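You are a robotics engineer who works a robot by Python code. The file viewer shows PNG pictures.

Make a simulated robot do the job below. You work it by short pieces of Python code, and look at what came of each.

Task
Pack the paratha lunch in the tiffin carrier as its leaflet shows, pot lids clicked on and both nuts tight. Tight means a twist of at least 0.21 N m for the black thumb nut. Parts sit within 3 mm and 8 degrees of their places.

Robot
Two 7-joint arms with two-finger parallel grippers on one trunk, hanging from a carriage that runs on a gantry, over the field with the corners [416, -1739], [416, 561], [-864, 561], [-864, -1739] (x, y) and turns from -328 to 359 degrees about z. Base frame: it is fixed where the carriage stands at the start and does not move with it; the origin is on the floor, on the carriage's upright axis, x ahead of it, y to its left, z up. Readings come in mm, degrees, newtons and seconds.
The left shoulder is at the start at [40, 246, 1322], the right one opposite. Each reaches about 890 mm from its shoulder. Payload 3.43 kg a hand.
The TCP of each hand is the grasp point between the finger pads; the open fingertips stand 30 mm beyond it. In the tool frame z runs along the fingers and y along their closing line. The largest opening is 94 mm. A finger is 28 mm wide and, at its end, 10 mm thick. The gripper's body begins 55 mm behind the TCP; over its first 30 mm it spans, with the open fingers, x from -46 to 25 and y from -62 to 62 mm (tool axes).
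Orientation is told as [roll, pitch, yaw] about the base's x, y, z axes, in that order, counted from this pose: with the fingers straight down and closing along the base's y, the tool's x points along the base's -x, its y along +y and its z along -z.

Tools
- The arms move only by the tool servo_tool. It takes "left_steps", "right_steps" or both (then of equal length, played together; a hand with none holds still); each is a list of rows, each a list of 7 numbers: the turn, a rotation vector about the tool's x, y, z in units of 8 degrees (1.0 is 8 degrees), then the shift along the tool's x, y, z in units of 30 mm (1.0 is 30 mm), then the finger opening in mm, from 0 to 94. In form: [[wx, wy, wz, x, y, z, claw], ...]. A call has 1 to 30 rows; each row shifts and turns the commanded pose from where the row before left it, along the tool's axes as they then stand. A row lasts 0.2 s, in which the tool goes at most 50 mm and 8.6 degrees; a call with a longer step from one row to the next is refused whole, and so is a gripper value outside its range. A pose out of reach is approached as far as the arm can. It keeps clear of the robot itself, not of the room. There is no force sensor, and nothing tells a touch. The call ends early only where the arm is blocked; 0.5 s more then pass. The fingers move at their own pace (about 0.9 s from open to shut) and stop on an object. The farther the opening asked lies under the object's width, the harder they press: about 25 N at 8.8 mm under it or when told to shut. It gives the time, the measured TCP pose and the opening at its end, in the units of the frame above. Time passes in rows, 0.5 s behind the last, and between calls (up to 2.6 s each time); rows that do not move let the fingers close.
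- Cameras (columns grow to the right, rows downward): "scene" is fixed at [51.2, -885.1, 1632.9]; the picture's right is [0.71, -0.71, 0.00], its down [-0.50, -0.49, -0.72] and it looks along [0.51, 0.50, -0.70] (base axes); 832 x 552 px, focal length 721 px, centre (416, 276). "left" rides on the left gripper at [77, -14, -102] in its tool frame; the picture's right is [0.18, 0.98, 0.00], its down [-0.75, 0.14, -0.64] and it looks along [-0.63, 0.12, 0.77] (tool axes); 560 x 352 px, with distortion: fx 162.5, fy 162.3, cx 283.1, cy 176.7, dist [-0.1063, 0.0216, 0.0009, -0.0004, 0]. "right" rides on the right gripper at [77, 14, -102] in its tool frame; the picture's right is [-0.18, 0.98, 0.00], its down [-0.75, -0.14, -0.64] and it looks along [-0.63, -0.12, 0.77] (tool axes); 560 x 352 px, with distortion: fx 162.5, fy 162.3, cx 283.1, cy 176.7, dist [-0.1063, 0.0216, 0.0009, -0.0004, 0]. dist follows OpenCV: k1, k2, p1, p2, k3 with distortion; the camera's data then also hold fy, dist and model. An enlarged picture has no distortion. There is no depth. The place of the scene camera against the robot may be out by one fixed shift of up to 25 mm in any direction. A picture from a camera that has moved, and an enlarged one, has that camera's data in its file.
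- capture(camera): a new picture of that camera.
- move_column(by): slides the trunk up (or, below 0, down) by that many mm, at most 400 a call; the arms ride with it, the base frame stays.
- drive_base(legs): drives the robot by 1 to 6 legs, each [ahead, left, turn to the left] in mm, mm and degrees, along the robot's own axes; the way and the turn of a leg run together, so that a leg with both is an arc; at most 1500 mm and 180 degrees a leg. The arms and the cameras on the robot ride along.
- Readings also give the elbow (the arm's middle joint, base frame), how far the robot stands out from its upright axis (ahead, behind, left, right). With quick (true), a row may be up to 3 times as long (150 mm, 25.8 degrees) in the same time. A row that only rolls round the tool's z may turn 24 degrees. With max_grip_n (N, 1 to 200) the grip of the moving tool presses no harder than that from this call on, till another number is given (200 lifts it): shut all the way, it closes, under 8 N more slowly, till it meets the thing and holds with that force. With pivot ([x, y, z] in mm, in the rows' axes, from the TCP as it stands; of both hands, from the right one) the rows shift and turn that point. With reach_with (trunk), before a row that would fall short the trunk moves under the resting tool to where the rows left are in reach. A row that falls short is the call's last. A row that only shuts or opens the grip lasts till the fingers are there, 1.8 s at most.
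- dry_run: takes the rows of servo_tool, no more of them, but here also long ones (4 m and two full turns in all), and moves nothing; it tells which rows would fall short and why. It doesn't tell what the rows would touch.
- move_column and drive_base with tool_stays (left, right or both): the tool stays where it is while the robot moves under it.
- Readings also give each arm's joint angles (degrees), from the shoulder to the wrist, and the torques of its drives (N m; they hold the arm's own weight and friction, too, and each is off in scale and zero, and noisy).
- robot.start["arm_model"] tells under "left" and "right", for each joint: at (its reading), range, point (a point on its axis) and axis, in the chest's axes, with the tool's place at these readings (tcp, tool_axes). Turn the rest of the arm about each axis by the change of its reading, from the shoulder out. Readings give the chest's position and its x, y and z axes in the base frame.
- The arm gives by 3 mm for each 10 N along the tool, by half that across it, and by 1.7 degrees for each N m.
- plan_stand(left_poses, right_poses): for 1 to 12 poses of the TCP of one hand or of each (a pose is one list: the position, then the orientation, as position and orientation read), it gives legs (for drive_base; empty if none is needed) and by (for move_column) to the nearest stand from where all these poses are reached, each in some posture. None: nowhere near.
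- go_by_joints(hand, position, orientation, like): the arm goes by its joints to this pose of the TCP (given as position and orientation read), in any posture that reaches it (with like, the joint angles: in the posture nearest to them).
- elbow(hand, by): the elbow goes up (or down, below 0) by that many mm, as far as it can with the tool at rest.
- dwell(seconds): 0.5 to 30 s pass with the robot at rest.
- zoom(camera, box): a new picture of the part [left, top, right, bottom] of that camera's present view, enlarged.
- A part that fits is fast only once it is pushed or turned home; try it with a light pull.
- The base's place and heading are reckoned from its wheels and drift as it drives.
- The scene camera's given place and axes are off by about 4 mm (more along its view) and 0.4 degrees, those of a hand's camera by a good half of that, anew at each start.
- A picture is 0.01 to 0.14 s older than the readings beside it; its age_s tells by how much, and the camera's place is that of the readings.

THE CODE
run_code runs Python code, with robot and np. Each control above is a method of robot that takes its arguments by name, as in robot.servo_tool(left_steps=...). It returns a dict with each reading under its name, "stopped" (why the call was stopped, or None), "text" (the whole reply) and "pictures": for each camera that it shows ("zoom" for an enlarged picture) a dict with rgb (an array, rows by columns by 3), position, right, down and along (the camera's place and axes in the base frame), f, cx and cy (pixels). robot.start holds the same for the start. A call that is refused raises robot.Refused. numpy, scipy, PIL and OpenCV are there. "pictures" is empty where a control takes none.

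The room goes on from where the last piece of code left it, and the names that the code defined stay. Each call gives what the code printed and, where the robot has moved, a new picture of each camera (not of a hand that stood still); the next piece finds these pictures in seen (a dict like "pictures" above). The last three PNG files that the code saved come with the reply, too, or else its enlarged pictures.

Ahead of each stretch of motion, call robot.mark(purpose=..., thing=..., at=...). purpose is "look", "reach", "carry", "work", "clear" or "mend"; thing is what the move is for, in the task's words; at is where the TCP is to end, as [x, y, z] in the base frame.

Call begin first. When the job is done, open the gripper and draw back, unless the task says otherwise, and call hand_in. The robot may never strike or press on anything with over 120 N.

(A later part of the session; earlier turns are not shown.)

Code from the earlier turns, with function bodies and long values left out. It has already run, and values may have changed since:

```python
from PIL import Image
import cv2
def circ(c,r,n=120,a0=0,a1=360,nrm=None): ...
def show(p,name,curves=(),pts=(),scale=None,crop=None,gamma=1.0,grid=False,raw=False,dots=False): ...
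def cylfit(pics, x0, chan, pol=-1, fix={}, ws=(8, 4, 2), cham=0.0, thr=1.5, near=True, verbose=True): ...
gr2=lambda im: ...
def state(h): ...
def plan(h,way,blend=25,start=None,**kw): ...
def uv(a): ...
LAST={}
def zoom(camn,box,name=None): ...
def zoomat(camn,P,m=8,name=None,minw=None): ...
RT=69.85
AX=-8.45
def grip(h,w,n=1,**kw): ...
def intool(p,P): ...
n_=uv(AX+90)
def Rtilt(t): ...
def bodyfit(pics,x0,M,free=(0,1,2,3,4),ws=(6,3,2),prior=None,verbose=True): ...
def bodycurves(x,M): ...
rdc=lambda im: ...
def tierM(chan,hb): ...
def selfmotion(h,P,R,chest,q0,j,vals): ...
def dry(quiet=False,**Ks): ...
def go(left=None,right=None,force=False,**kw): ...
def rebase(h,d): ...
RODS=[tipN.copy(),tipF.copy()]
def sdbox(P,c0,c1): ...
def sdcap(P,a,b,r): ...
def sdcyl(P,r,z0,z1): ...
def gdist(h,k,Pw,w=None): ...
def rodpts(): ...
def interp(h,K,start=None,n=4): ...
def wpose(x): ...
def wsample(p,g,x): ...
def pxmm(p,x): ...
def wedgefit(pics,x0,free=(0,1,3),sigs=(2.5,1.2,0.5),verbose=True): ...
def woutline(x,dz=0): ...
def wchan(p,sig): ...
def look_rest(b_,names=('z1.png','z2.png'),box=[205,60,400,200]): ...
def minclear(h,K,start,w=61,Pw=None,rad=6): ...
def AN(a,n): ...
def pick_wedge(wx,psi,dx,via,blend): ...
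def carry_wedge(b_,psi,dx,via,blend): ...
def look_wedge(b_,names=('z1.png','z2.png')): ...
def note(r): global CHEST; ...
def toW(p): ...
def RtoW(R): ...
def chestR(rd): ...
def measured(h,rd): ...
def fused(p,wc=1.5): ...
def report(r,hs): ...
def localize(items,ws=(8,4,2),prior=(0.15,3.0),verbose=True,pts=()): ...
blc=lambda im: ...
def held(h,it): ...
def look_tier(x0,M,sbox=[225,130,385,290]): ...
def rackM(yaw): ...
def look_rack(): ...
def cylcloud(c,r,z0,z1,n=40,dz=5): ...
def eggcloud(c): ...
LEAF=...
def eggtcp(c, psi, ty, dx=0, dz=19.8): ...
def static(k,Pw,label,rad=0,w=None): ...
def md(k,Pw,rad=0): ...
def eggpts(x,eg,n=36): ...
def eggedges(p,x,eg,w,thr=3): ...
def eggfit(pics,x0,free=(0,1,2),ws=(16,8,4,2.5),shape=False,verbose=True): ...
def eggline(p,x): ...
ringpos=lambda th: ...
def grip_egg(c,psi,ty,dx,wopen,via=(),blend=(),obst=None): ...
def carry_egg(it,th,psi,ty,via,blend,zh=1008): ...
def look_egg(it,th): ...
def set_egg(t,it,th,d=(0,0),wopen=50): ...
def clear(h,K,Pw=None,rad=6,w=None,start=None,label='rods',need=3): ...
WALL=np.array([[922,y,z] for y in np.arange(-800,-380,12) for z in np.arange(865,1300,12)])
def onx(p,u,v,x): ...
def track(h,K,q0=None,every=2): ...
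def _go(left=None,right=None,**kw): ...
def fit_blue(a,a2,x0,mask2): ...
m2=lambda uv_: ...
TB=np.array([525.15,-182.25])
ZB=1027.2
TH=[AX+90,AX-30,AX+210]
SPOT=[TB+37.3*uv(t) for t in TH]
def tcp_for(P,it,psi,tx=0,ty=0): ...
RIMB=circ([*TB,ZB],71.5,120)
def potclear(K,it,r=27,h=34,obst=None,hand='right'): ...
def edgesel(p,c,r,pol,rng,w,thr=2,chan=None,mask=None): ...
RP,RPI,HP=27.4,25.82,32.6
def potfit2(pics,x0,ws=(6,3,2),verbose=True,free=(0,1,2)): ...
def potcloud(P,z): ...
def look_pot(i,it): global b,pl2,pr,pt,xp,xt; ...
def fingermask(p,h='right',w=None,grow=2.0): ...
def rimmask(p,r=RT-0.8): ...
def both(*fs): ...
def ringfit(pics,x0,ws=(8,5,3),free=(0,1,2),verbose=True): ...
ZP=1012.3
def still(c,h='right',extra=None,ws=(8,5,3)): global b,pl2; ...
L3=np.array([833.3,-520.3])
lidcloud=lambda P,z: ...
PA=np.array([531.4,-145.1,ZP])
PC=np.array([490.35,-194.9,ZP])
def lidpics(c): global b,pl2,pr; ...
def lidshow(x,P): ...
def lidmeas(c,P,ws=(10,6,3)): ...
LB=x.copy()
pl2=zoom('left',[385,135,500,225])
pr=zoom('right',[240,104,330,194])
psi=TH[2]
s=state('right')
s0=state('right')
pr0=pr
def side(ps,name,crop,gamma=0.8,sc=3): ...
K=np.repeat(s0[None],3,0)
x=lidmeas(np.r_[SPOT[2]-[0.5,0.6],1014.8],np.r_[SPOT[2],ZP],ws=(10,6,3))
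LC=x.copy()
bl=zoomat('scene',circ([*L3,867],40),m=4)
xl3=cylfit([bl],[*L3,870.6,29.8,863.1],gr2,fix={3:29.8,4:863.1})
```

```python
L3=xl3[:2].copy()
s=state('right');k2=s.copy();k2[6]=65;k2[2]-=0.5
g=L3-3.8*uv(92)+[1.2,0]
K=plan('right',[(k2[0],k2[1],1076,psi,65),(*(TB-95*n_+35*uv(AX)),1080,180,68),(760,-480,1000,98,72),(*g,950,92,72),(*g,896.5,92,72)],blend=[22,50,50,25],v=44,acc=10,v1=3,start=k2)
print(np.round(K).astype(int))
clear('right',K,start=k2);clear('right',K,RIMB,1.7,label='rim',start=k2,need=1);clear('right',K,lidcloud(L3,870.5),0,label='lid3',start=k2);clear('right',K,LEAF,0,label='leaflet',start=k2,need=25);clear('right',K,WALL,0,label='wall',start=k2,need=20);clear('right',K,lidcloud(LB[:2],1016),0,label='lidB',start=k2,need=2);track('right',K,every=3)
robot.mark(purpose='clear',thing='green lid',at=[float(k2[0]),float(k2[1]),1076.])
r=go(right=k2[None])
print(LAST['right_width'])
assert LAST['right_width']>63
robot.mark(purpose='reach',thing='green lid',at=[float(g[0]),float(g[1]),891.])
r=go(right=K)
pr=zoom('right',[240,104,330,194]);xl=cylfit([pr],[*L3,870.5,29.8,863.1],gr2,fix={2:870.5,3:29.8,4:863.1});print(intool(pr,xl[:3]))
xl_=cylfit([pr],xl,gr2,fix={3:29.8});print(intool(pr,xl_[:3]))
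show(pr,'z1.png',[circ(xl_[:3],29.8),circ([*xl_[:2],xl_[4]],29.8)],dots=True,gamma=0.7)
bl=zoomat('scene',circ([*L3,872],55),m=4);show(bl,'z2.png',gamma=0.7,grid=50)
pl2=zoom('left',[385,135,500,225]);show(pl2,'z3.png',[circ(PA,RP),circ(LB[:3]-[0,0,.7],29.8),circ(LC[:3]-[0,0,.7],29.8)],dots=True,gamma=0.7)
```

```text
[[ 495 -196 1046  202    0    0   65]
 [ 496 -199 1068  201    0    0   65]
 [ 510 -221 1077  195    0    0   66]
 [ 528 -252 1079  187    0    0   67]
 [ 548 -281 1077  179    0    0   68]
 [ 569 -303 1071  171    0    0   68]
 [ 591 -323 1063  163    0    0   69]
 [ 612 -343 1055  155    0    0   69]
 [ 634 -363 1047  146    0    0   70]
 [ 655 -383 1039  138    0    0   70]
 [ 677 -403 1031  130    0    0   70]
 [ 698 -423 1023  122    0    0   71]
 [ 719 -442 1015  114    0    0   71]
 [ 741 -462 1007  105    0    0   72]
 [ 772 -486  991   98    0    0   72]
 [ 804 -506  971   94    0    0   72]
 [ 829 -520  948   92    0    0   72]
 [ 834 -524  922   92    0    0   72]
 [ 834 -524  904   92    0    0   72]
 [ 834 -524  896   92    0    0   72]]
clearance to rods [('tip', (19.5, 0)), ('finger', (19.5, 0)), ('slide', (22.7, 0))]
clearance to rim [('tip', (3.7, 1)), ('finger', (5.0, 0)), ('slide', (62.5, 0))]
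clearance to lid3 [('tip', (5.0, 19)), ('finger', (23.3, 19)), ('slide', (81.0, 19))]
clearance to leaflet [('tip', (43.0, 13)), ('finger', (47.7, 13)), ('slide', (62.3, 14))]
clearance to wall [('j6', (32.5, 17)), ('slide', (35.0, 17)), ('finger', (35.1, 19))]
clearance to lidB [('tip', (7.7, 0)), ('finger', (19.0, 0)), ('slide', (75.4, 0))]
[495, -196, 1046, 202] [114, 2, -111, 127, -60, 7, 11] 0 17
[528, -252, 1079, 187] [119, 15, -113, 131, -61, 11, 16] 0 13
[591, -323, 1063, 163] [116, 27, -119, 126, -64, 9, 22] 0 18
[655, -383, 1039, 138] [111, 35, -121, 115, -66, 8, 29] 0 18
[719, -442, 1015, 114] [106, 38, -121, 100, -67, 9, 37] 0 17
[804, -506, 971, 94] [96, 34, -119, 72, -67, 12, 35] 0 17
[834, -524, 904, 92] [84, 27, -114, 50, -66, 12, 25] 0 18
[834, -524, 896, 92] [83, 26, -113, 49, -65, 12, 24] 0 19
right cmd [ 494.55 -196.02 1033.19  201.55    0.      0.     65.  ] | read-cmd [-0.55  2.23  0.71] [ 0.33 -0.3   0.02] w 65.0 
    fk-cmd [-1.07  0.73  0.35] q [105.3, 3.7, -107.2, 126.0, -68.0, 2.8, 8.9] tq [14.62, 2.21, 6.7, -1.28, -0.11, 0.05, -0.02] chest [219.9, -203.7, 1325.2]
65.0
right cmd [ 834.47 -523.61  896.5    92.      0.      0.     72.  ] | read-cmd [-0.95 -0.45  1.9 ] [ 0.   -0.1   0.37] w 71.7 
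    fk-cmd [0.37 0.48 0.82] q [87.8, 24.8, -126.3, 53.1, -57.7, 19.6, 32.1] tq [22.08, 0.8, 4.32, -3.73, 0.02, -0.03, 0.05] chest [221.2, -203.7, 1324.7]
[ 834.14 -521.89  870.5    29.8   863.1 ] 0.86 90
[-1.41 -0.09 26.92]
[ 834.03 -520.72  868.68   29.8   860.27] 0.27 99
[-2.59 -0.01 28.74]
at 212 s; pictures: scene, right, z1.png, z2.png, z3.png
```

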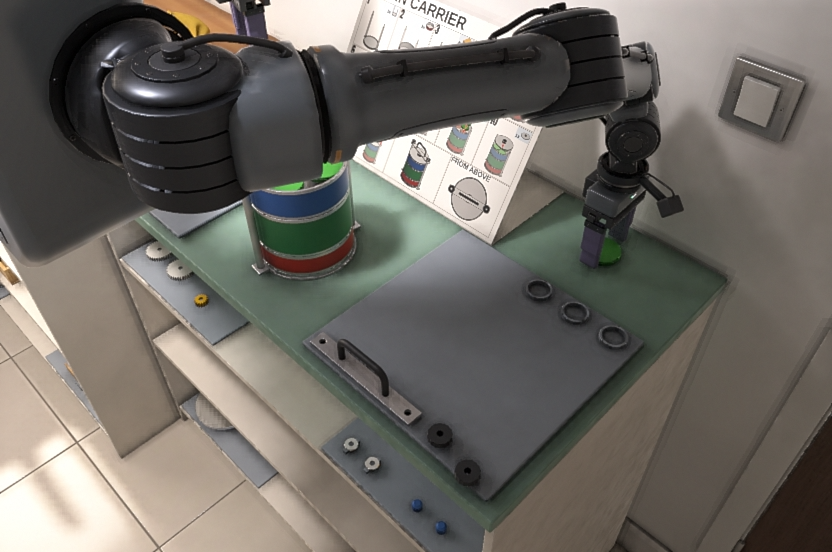

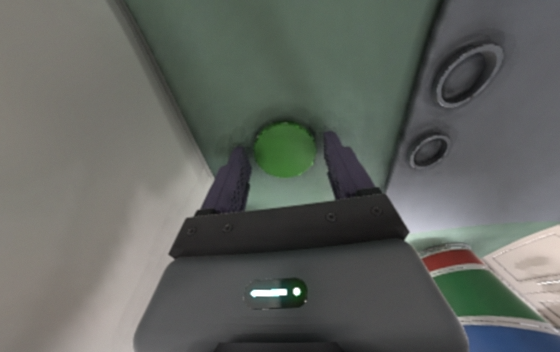

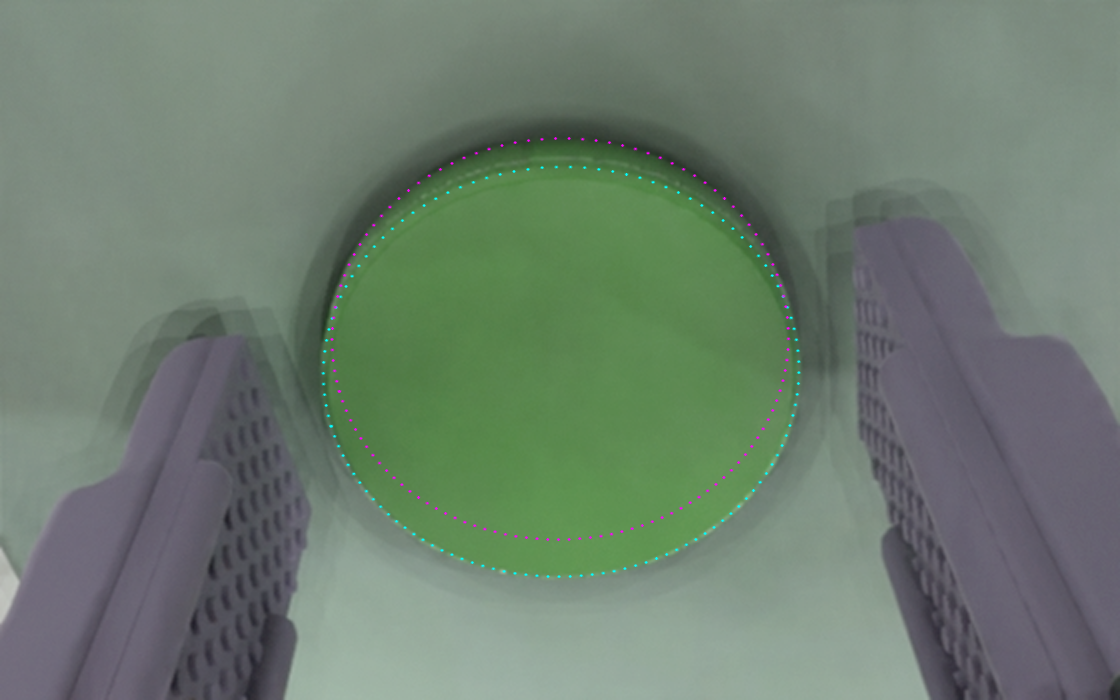

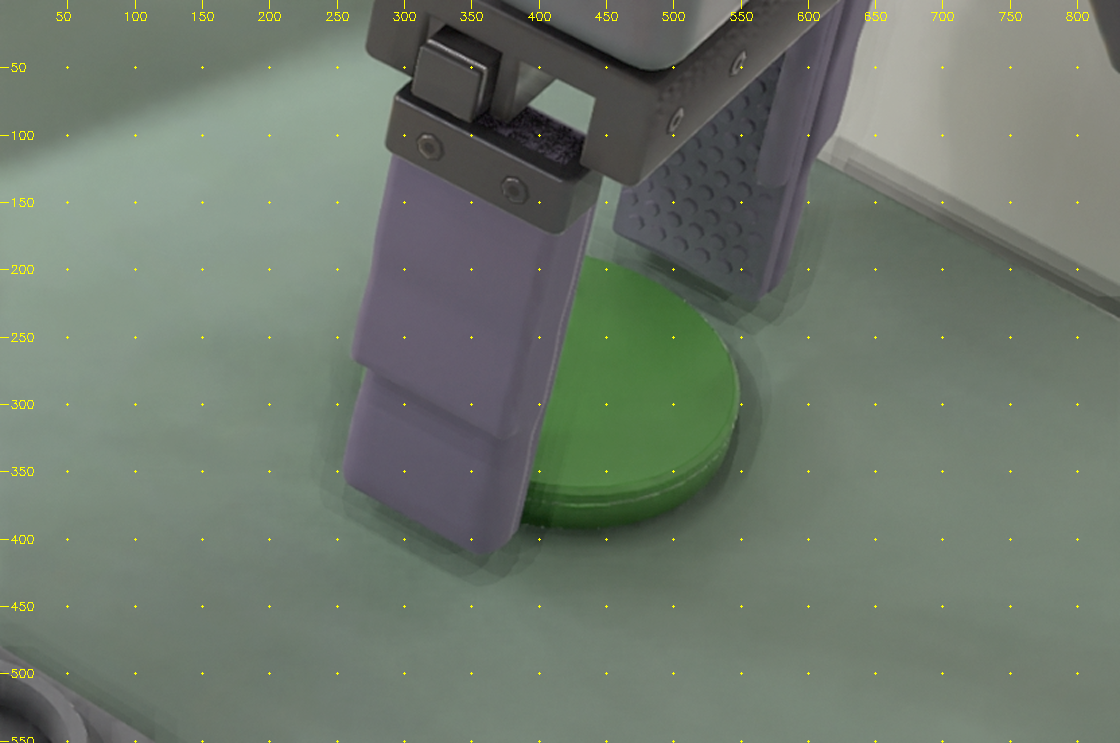

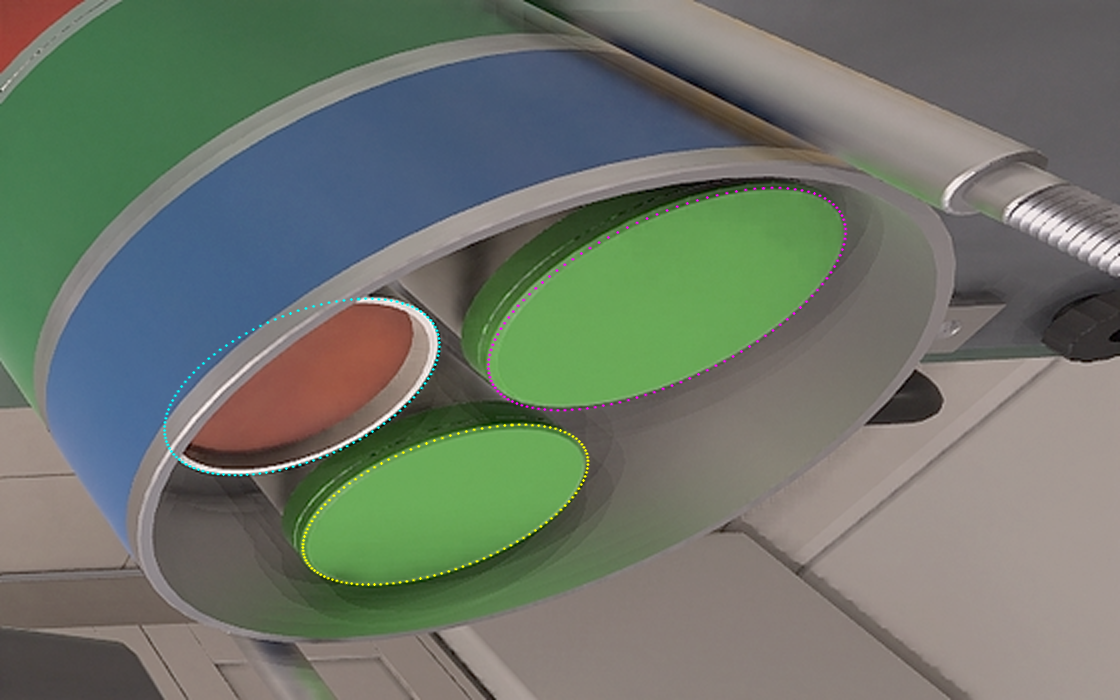

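```python
s=state('right');k1=s.copy();k1[:2]+=0.8*uv(272);k1[2]-=4;k1[6]=70;k2=k1.copy();k2[2]-=2.5;k2[6]=66
r=go(right=np.array([k1,k2]),max_grip_n=200)
r=grip('right',0)
pr=zoom('right',[240,104,330,194]);xl=cylfit([pr],[*L3+[1,-2],870.5,29.8,863.1],gr2,fix={2:870.5,3:29.8,4:863.1});print(intool(pr,xl[:3]))
xl_=cylfit([pr],xl,gr2,fix={3:29.8});it_=intool(pr,xl_[:3]);print(it_)
assert 58.5<LAST['right_width']<60 and 20<it_[2]<23.5
itl=np.array([it_[0]-0.6,0.0,it_[2]-1.5]);psi=TH[0]
t=tcp_for([*PA[:2],ZP+5+7.4],itl,psi)+[0.3,-0.5,0];print(t)
s=state('right')
K=plan('right',[(s[0]-8,s[1]+2,945,92,0),(640,-400,1062,psi,0),(*(t[:2]-105*n_+6*uv(AX)),1076,psi,0),(t[0],t[1],1074,psi,0),(*t,psi,0)],blend=[35,60,40,22],v=44,acc=9,v0=7,v1=3)
print(np.round(K).astype(int))
LBC=np.vstack([lidcloud(LB[:2],1016),lidcloud(LC[:2],1016)])
clear('right',K,w=60);clear('right',K,RIMB,1.7,w=60,label='rim');clear('right',K,LBC,0,w=60,label='lids');clear('right',K,LEAF,0,w=60,label='leaflet',need=25);clear('right',K,WALL,0,w=60,label='wall',need=20)
assert potclear(K,itl,29.8,7.5)>4
track('right',K,every=3)
robot.mark(purpose='carry',thing='green lid',at=[float(t[0]),float(t[1]),1035.])
r=go(right=K)
x=lidmeas(held('right',itl),PA,ws=(16,10,6,3))
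```

```text
right cmd [ 834.5  -524.41  890.     92.      0.      0.     66.  ] | read-cmd [-0.68  1.55  1.1 ] [ 0.   -0.1   0.37] w 66.0 
    fk-cmd [1.06 2.04 0.7 ] q [86.9, 24.3, -126.3, 52.0, -57.1, 19.7, 31.9] tq [22.06, 0.6, 4.2, -3.69, -0.11, 0.01, -0.02] chest [221.2, -203.8, 1324.7]
right cmd [ 834.5  -524.41  890.     92.      0.      0.      0.  ] | read-cmd [-0.78  1.55  1.  ] [ 0.1   0.   -0.13] w 58.7 
    fk-cmd [1.06 1.11 1.01] q [86.9, 24.4, -126.2, 52.0, -57.2, 19.6, 32.2] tq [21.88, 0.28, 4.37, -4.1, -0.03, 0.05, -0.04] chest [221.2, -203.8, 1324.7]
[ 833.28 -522.32  870.5    29.8   863.1 ] 0.89 88
[-1.33  0.79 19.78]
[ 833.78 -520.88  868.56   29.8   859.94] 0.27 100
[-2.76  0.24 21.72]
[ 531.21 -148.92 1044.92]
[[ 833 -524  901   92    0    0    0]
 [ 829 -523  921   92    0    0    0]
 [ 818 -516  946   91    0    0    0]
 [ 792 -500  967   90    0    0    0]
 [ 760 -479  987   88    0    0    0]
 [ 728 -458 1007   86    0    0    0]
 [ 696 -436 1027   85    0    0    0]
 [ 664 -414 1046   83    0    0    0]
 [ 633 -387 1059   82    0    0    0]
 [ 604 -355 1066   82    0    0    0]
 [ 577 -322 1069   82    0    0    0]
 [ 550 -288 1073   82    0    0    0]
 [ 529 -251 1075   82    0    0    0]
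 [ 526 -209 1075   82    0    0    0]
 [ 529 -176 1075   82    0    0    0]
 [ 531 -153 1067   82    0    0    0]
 [ 531 -149 1052   82    0    0    0]
 [ 531 -149 1045   82    0    0    0]]
clearance to rods [('finger', (25.5, 14)), ('tip', (30.8, 14)), ('body', (40.8, 17))]
clearance to rim [('tip', (6.5, 16)), ('finger', (13.7, 17)), ('slide', (71.0, 17))]
clearance to lids [('tip', (9.3, 17)), ('finger', (27.5, 17)), ('slide', (83.9, 17))]
clearance to leaflet [('servo', (61.3, 4)), ('tip', (62.5, 6)), ('finger', (66.7, 5))]
clearance to wall [('j6', (32.9, 0)), ('body', (38.1, 0)), ('slide', (41.3, 0))]
load clearance 4.5 [ 532. -146. 1028.]
[833, -524, 901, 92] [84, 27, -114, 51, -65, 12, 26] 0 19
[792, -500, 967, 90] [96, 35, -118, 76, -67, 10, 42] 0 17
[696, -436, 1027, 85] [109, 40, -122, 106, -67, 8, 70] 0 17
[604, -355, 1066, 82] [117, 33, -120, 126, -65, 10, 98] 0 18
[529, -251, 1075, 82] [118, 14, -113, 131, -61, 11, 122] 0 13
[531, -153, 1067, 82] [115, -2, -110, 117, -61, 14, 126] 0 21
[531, -149, 1045, 82] [112, -3, -111, 115, -61, 11, 125] 0 20
right cmd [ 531.21 -148.92 1044.92   81.55    0.      0.      0.  ] | read-cmd [-1.39  1.22  0.98] [ 0.28 -0.14 -0.08] w 58.7 
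    fk-cmd [-0.46  0.53  0.29] q [106.2, -1.6, -106.0, 113.9, -68.5, 8.1, 123.2] tq [14.84, 3.31, 6.91, -2.14, -0.03, -0.02, -0.02] chest [221.2, -203.8, 1325.2]
[ 529.83 -145.95 1024.84    0.      0.  ] [(14, 1.22), (36, 0.54), (17, 0.41)]
off [-1.57 -0.85] lid bottom - pot rim 5.14 in tool [-2.17  0.69 20.3 ]
[ 529.97 -145.68 1024.78    0.64    0.35] [(15, 0.95), (35, 0.53), (18, 0.48)]
at 218 s; pictures: scene, right, z1.png, z2.png, z3.png
```

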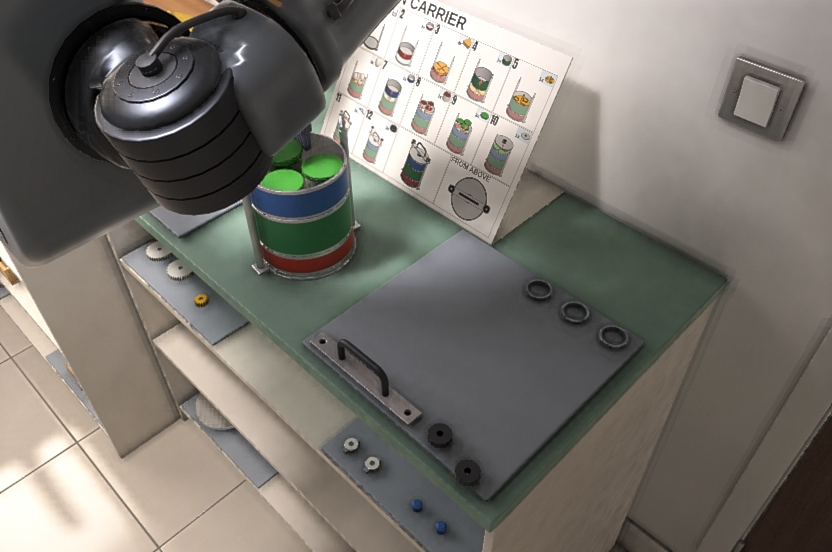

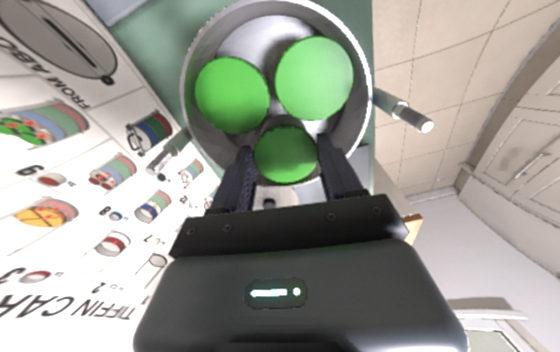

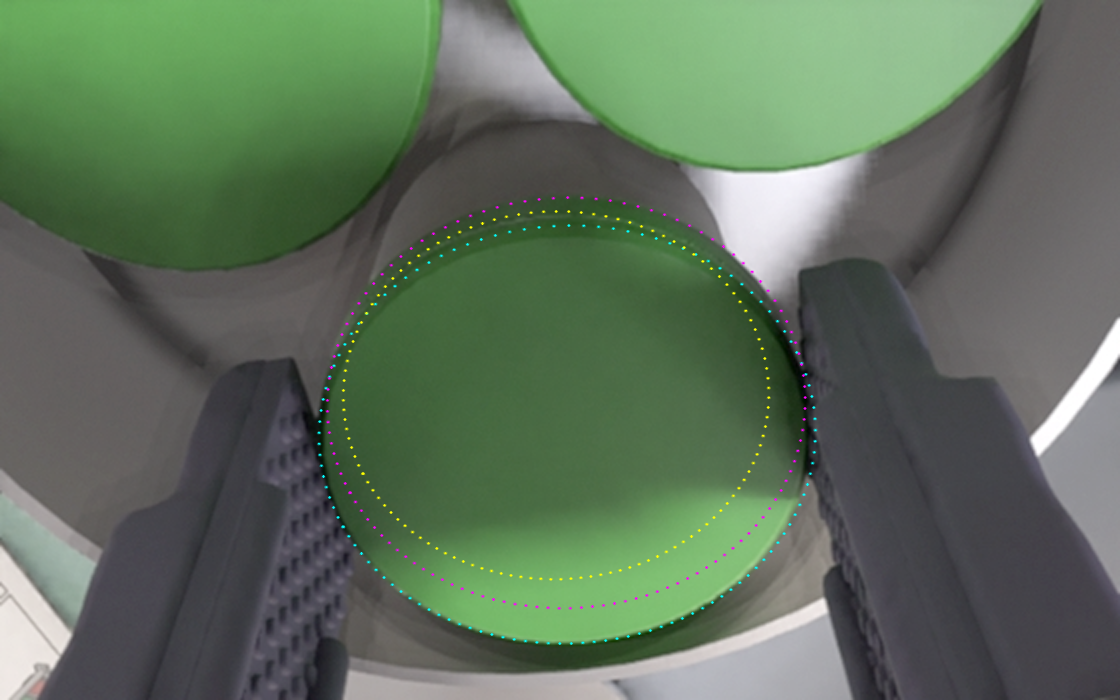

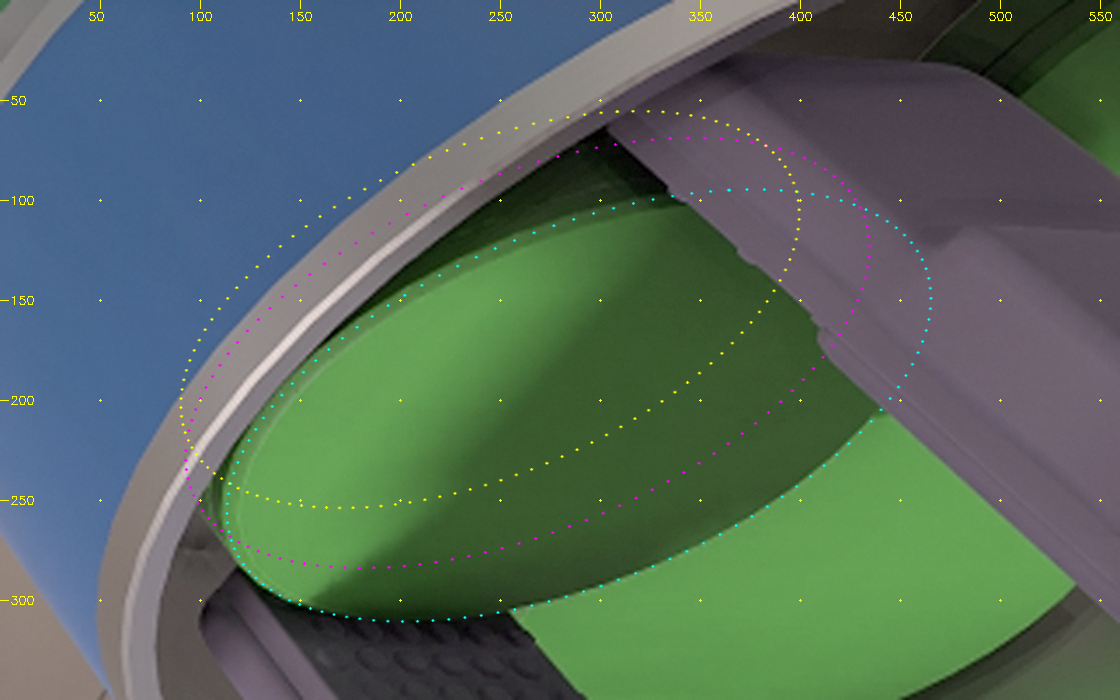

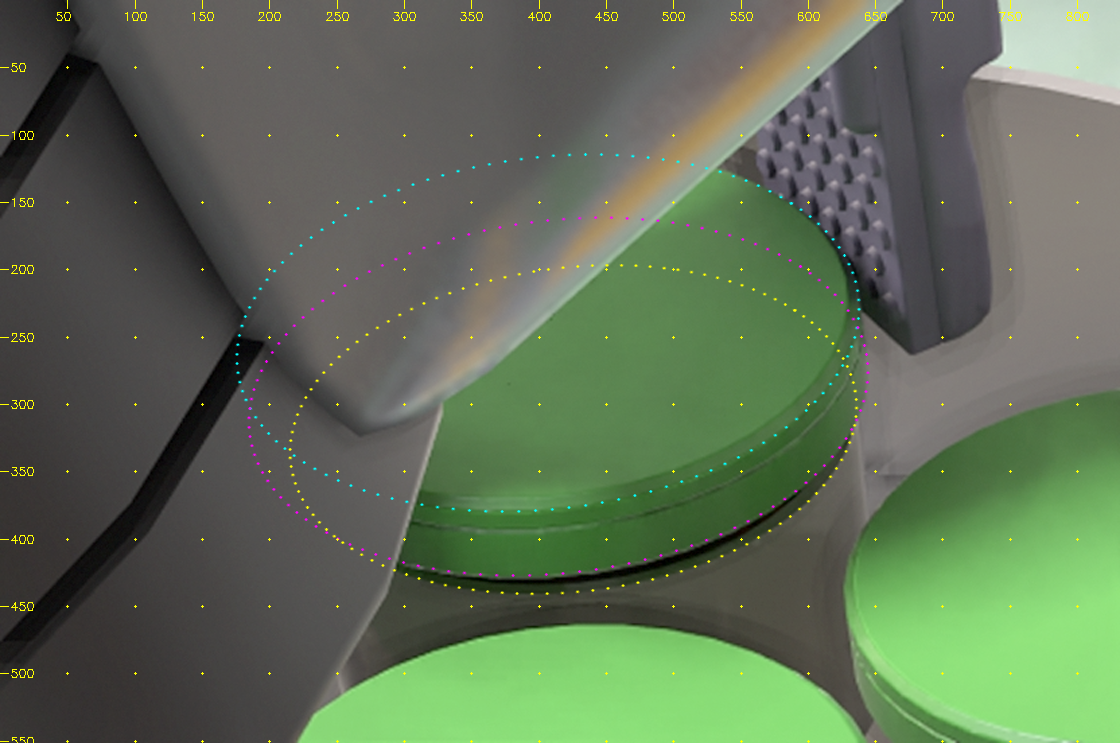

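```python
s=state('right');k1=s.copy();k1[:3]+=[1.2,0.6,-1.8];k2=s.copy();k2[:3]+=[1.3,0.6,-3.2]
r=go(right=np.array([k1,k2]))
x=lidmeas(x[:3]+[1.4,0.7,-3.2],PA,ws=(8,5,3))
```

```text
right cmd [ 532.51 -148.32 1041.72   81.55    0.      0.      0.  ] | read-cmd [-0.89  0.12  0.48] [ 0.28 -0.14 -0.08] w 58.7 
    fk-cmd [-0.09  0.49  1.48] q [105.9, -1.6, -106.2, 113.5, -68.4, 7.9, 122.8] tq [14.4, 3.37, 6.81, -1.78, 0.0, -0.02, 0.02] chest [221.2, -203.8, 1325.2]
[ 531.63 -145.75 1022.81    0.      0.  ] [(15, 1.1), (36, 0.22), (19, 0.34)]
off [ 0.23 -0.65] lid bottom - pot rim 3.11 in tool [-1.97  0.84 19.43]
[ 531.7  -145.55 1022.8     0.53    0.19] [(16, 0.91), (36, 0.36), (20, 0.46)]
at 219 s; pictures: scene, z1.png, z2.png, z3.png
```

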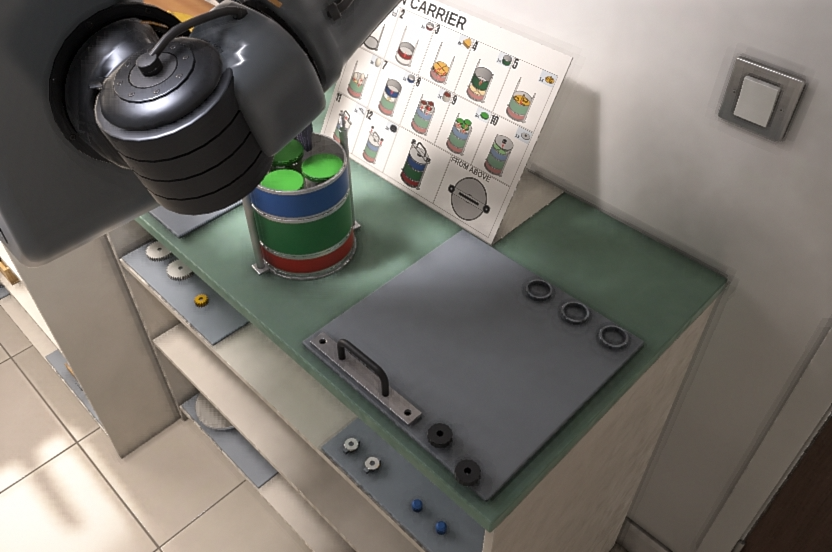

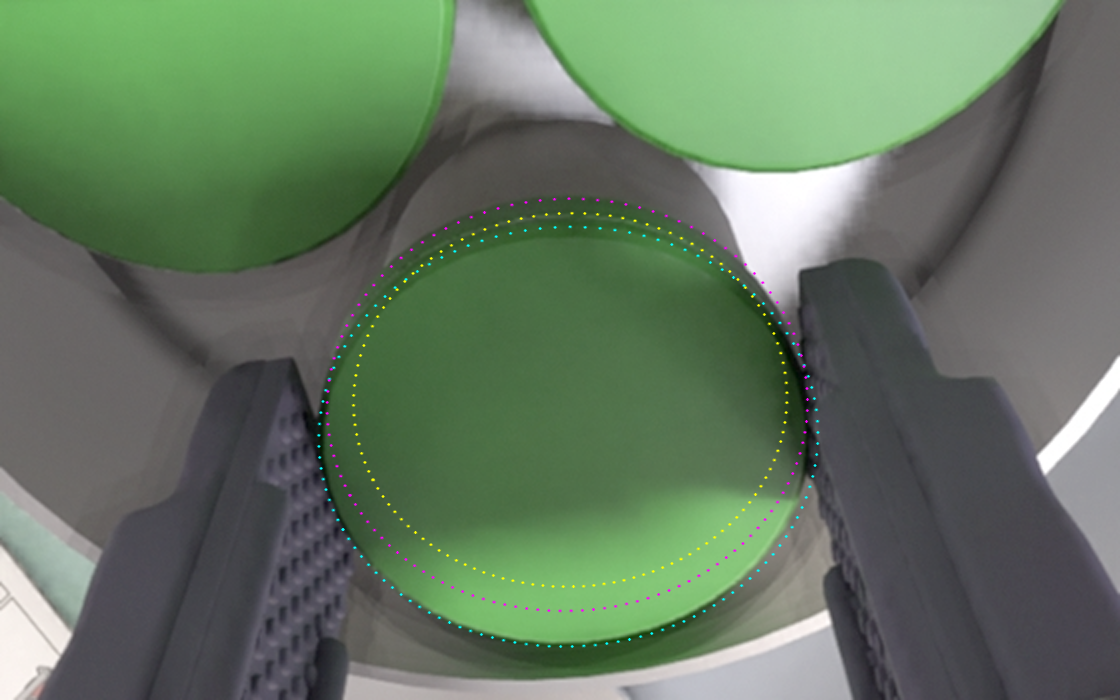

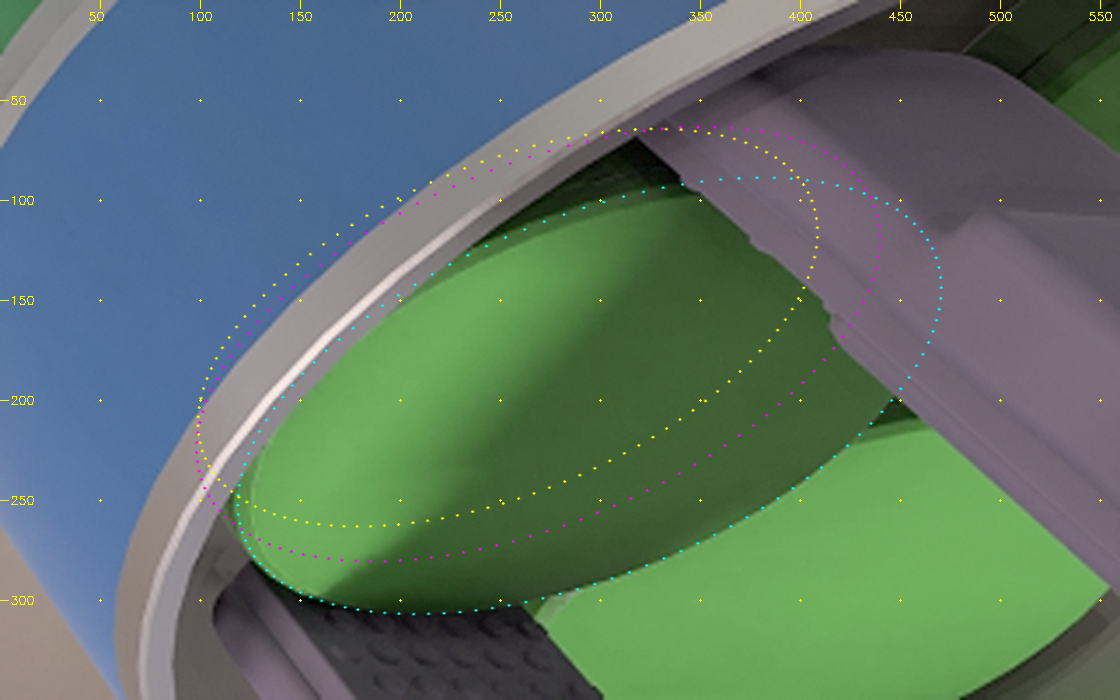

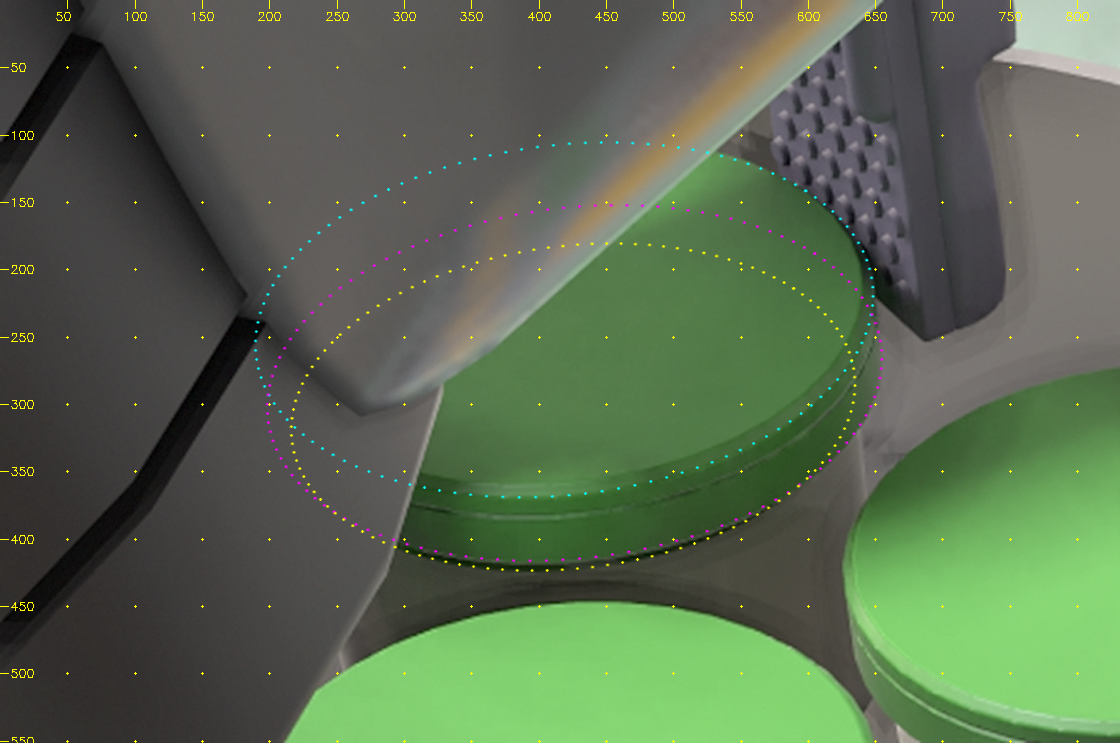

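```python
s=state('right');K=np.repeat(s[None],3,0);K[:,:3]+=[[-0.3,0.5,-2.0],[-0.3,0.5,-5.5],[-0.3,0.5,-8.8]]
robot.mark(purpose='work',thing='green lid',at=[float(s[0]),float(s[1]),1026.])
r=go(right=K)
x=lidmeas(x[:3]+[-0.3,0.5,-7.5],PA,ws=(12,8,5,3))
assert x[2]-7.4-ZP<-4.0
s0=state('right');K=np.repeat(s0[None],4,0);K[:,2]+=[-2.5,-5,-6.8,-6.8]
r=go(right=K)
x=lidmeas(x[:3],PA,ws=(8,5,3))
pr0=pr
K=np.repeat(s0[None],3,0);K[:,2]+=[-1.5,4,8.5]
r=go(right=K)
x=lidmeas(x[:3]+[0,0,8],PA,ws=(16,10,6,3))
side([pr0,pr],'z1.png',(140,40,420,170),gamma=0.9,sc=3)
```

```text
right cmd [ 532.21 -147.82 1032.92   81.55    0.      0.      0.  ] | read-cmd [0.41 0.72 1.58] [ 0.28 -0.14 -0.08] w 58.7 
    fk-cmd [-0.39 -0.71  1.71] q [105.0, -2.0, -107.1, 113.0, -68.0, 6.9, 122.6] tq [14.05, 2.06, 6.28, -1.96, -0.19, -0.01, -0.11] chest [220.4, -204.7, 1325.4]
[ 531.34 -144.96 1014.53    0.      0.  ] [(20, 1.31), (21, 0.28), (39, 0.8)]
off [-0.06  0.14] lid bottom - pot rim -5.17 in tool [-2.38  1.   19.33]
[ 531.38 -144.9  1014.68    0.65    0.21] [(19, 0.72), (21, 0.29), (37, 0.61)]
right cmd [ 532.21 -147.82 1026.12   81.55    0.      0.      0.  ] | read-cmd [-0.49  0.62  6.08] [ 0.37 -0.26 -0.28] w 59.0 
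    fk-cmd [-0.45 -0.35  6.7 ] q [104.7, -2.0, -107.2, 113.0, -67.9, 6.5, 122.6] tq [11.41, 1.06, 2.98, -1.65, -0.04, -0.28, -0.11] chest [220.6, -204.7, 1325.4]
[ 531.52 -144.73 1014.43    0.      0.  ] [(20, 0.97), (22, 0.33), (38, 0.82)]
off [0.12 0.37] lid bottom - pot rim -5.27 in tool [-2.48  0.49 15.59]
[ 531.58 -144.66 1014.54    0.53    0.31] [(20, 0.47), (22, 0.3), (36, 0.56)]
right cmd [ 532.21 -147.82 1041.42   81.55    0.      0.      0.  ] | read-cmd [-1.19  1.02  1.08] [ 0.18 -0.13 -0.08] w 58.6 
    fk-cmd [-0.49  0.68  1.23] q [106.2, -2.0, -106.7, 113.3, -67.8, 8.0, 122.9] tq [15.27, 3.36, 7.17, -2.47, -0.17, 0.13, -0.05] chest [220.5, -204.3, 1326.1]
[ 531.5 -144.5 1024.4    0.     0. ] [(15, 0.85), (36, 0.26), (17, 0.46)]
off [0.1 0.6] lid bottom - pot rim 4.7 in tool [-2.67  0.55 17.9 ]
[ 531.56 -144.35 1024.32    0.21    0.27] [(16, 0.64), (36, 0.2), (17, 0.51)]
at 222 s; pictures: scene, z2.png, z3.png, z1.png
```

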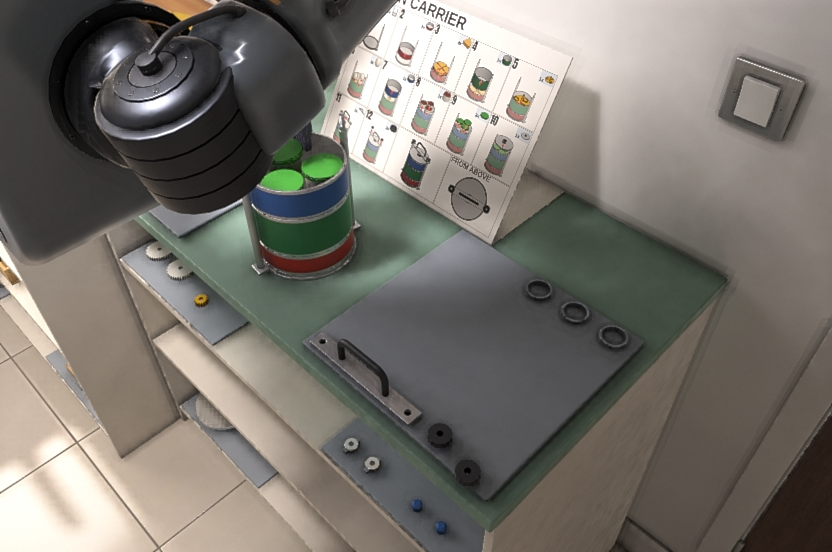

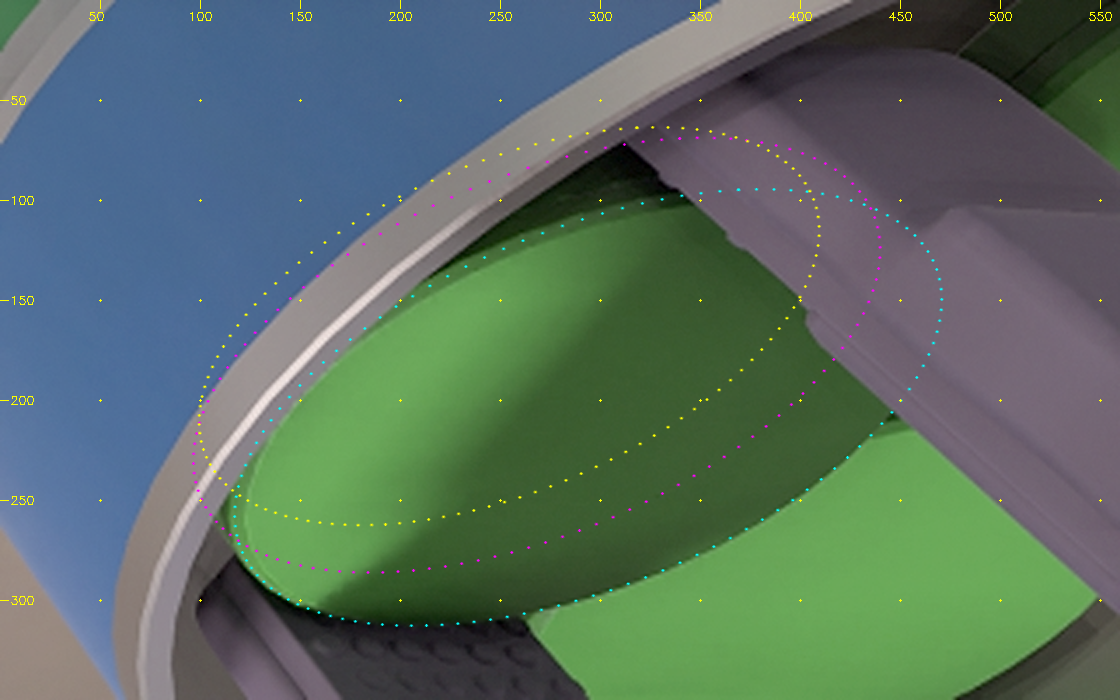

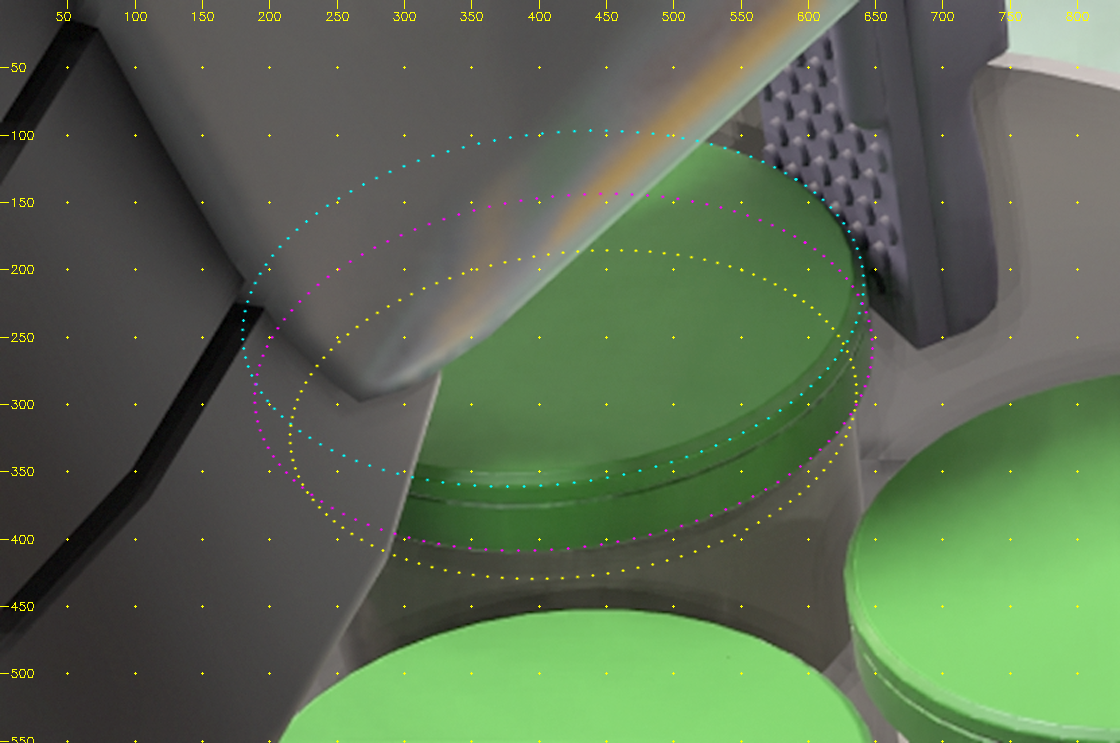

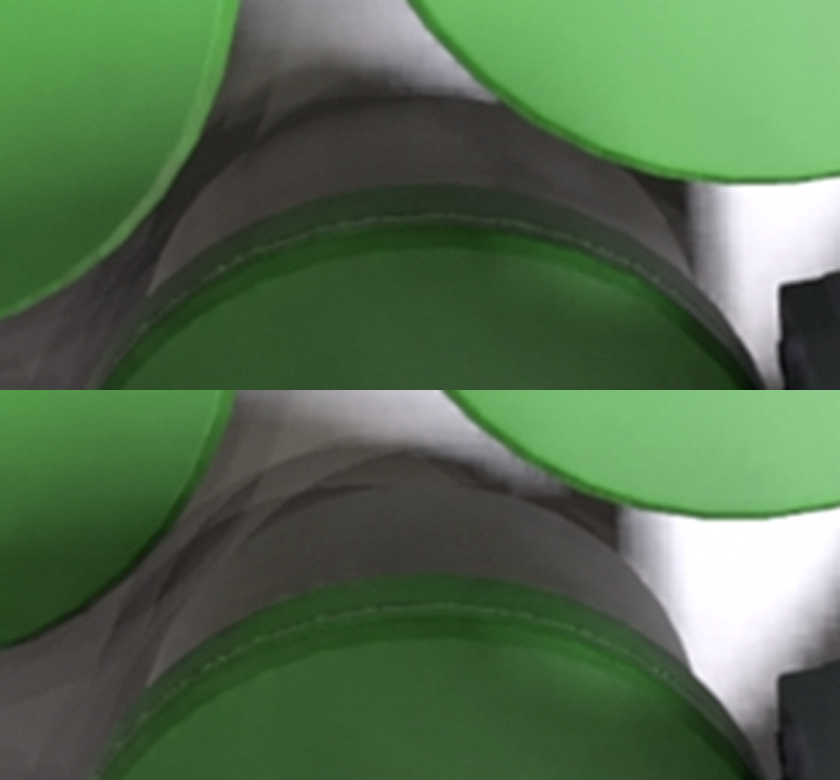

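```python
K=np.repeat(s0[None],3,0);K[:,:3]+=[[-1.1,-1.0,5],[-1.3,-1.2,1.6],[-1.3,-1.2,-0.6]]
robot.mark(purpose='carry',thing='sauce pot with green lid',at=[float(s0[0]),float(s0[1]),1033.])
r=go(right=K)
x=lidmeas(np.r_[SPOT[0]-[0.5,0.6],1014.8],np.r_[SPOT[0],ZP],ws=(10,6,3));LA=x.copy()
def studcurves(P,zs=1047.): return [circ(P,3.2,40),circ(P-[0,0,0.8],4,40),circ([*P[:2],zs],6,40),circ([*P[:2],zs],4,40)]
def studzoom(cam,P,m=3): return zoomat(cam,np.vstack([circ(P+[0,0,3],9),circ([*P[:2],1040],9)]),m=m)
rN=studzoom('right',RODS[0]);rF=studzoom('right',RODS[1]);rT=zoomat('right',circ([*TB,ZB],76),m=4)
show(rN,'z1.png',studcurves(RODS[0]),dots=True,grid=50);show(rF,'z2.png',studcurves(RODS[1]),dots=True,grid=50);show(rT,'z3.png',[circ([*TB,ZB],RT),circ([*TB,ZB],73.1),circ(LB[:3]-[0,0,.7],29.8),circ(LC[:3]-[0,0,.7],29.8)],dots=True)
```

```text
right cmd [ 530.91 -149.02 1032.32   81.55    0.      0.      0.  ] | read-cmd [-1.29 -0.88  0.48] [ 0.17 -0.23 -0.08] w 58.6 
    fk-cmd [-0.68 -1.27  0.53] q [105.2, -2.0, -107.7, 113.5, -67.4, 6.7, 122.9] tq [15.3, 2.27, 7.2, -1.59, -0.05, -0.03, -0.01] chest [220.5, -204.3, 1326.1]
[ 530.12 -146.8  1014.81    0.      0.  ] [(23, 1.1), (15, 0.62), (34, 0.31)]
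off [-0.51 -1.44] lid bottom - pot rim -4.89 in tool [-2.48  0.61 17.86]
[ 529.95 -146.83 1014.93    0.41   -0.09] [(23, 0.43), (15, 0.71), (33, 0.39)]
at 223 s; pictures: scene, right, z1.png, z2.png, z3.png
```

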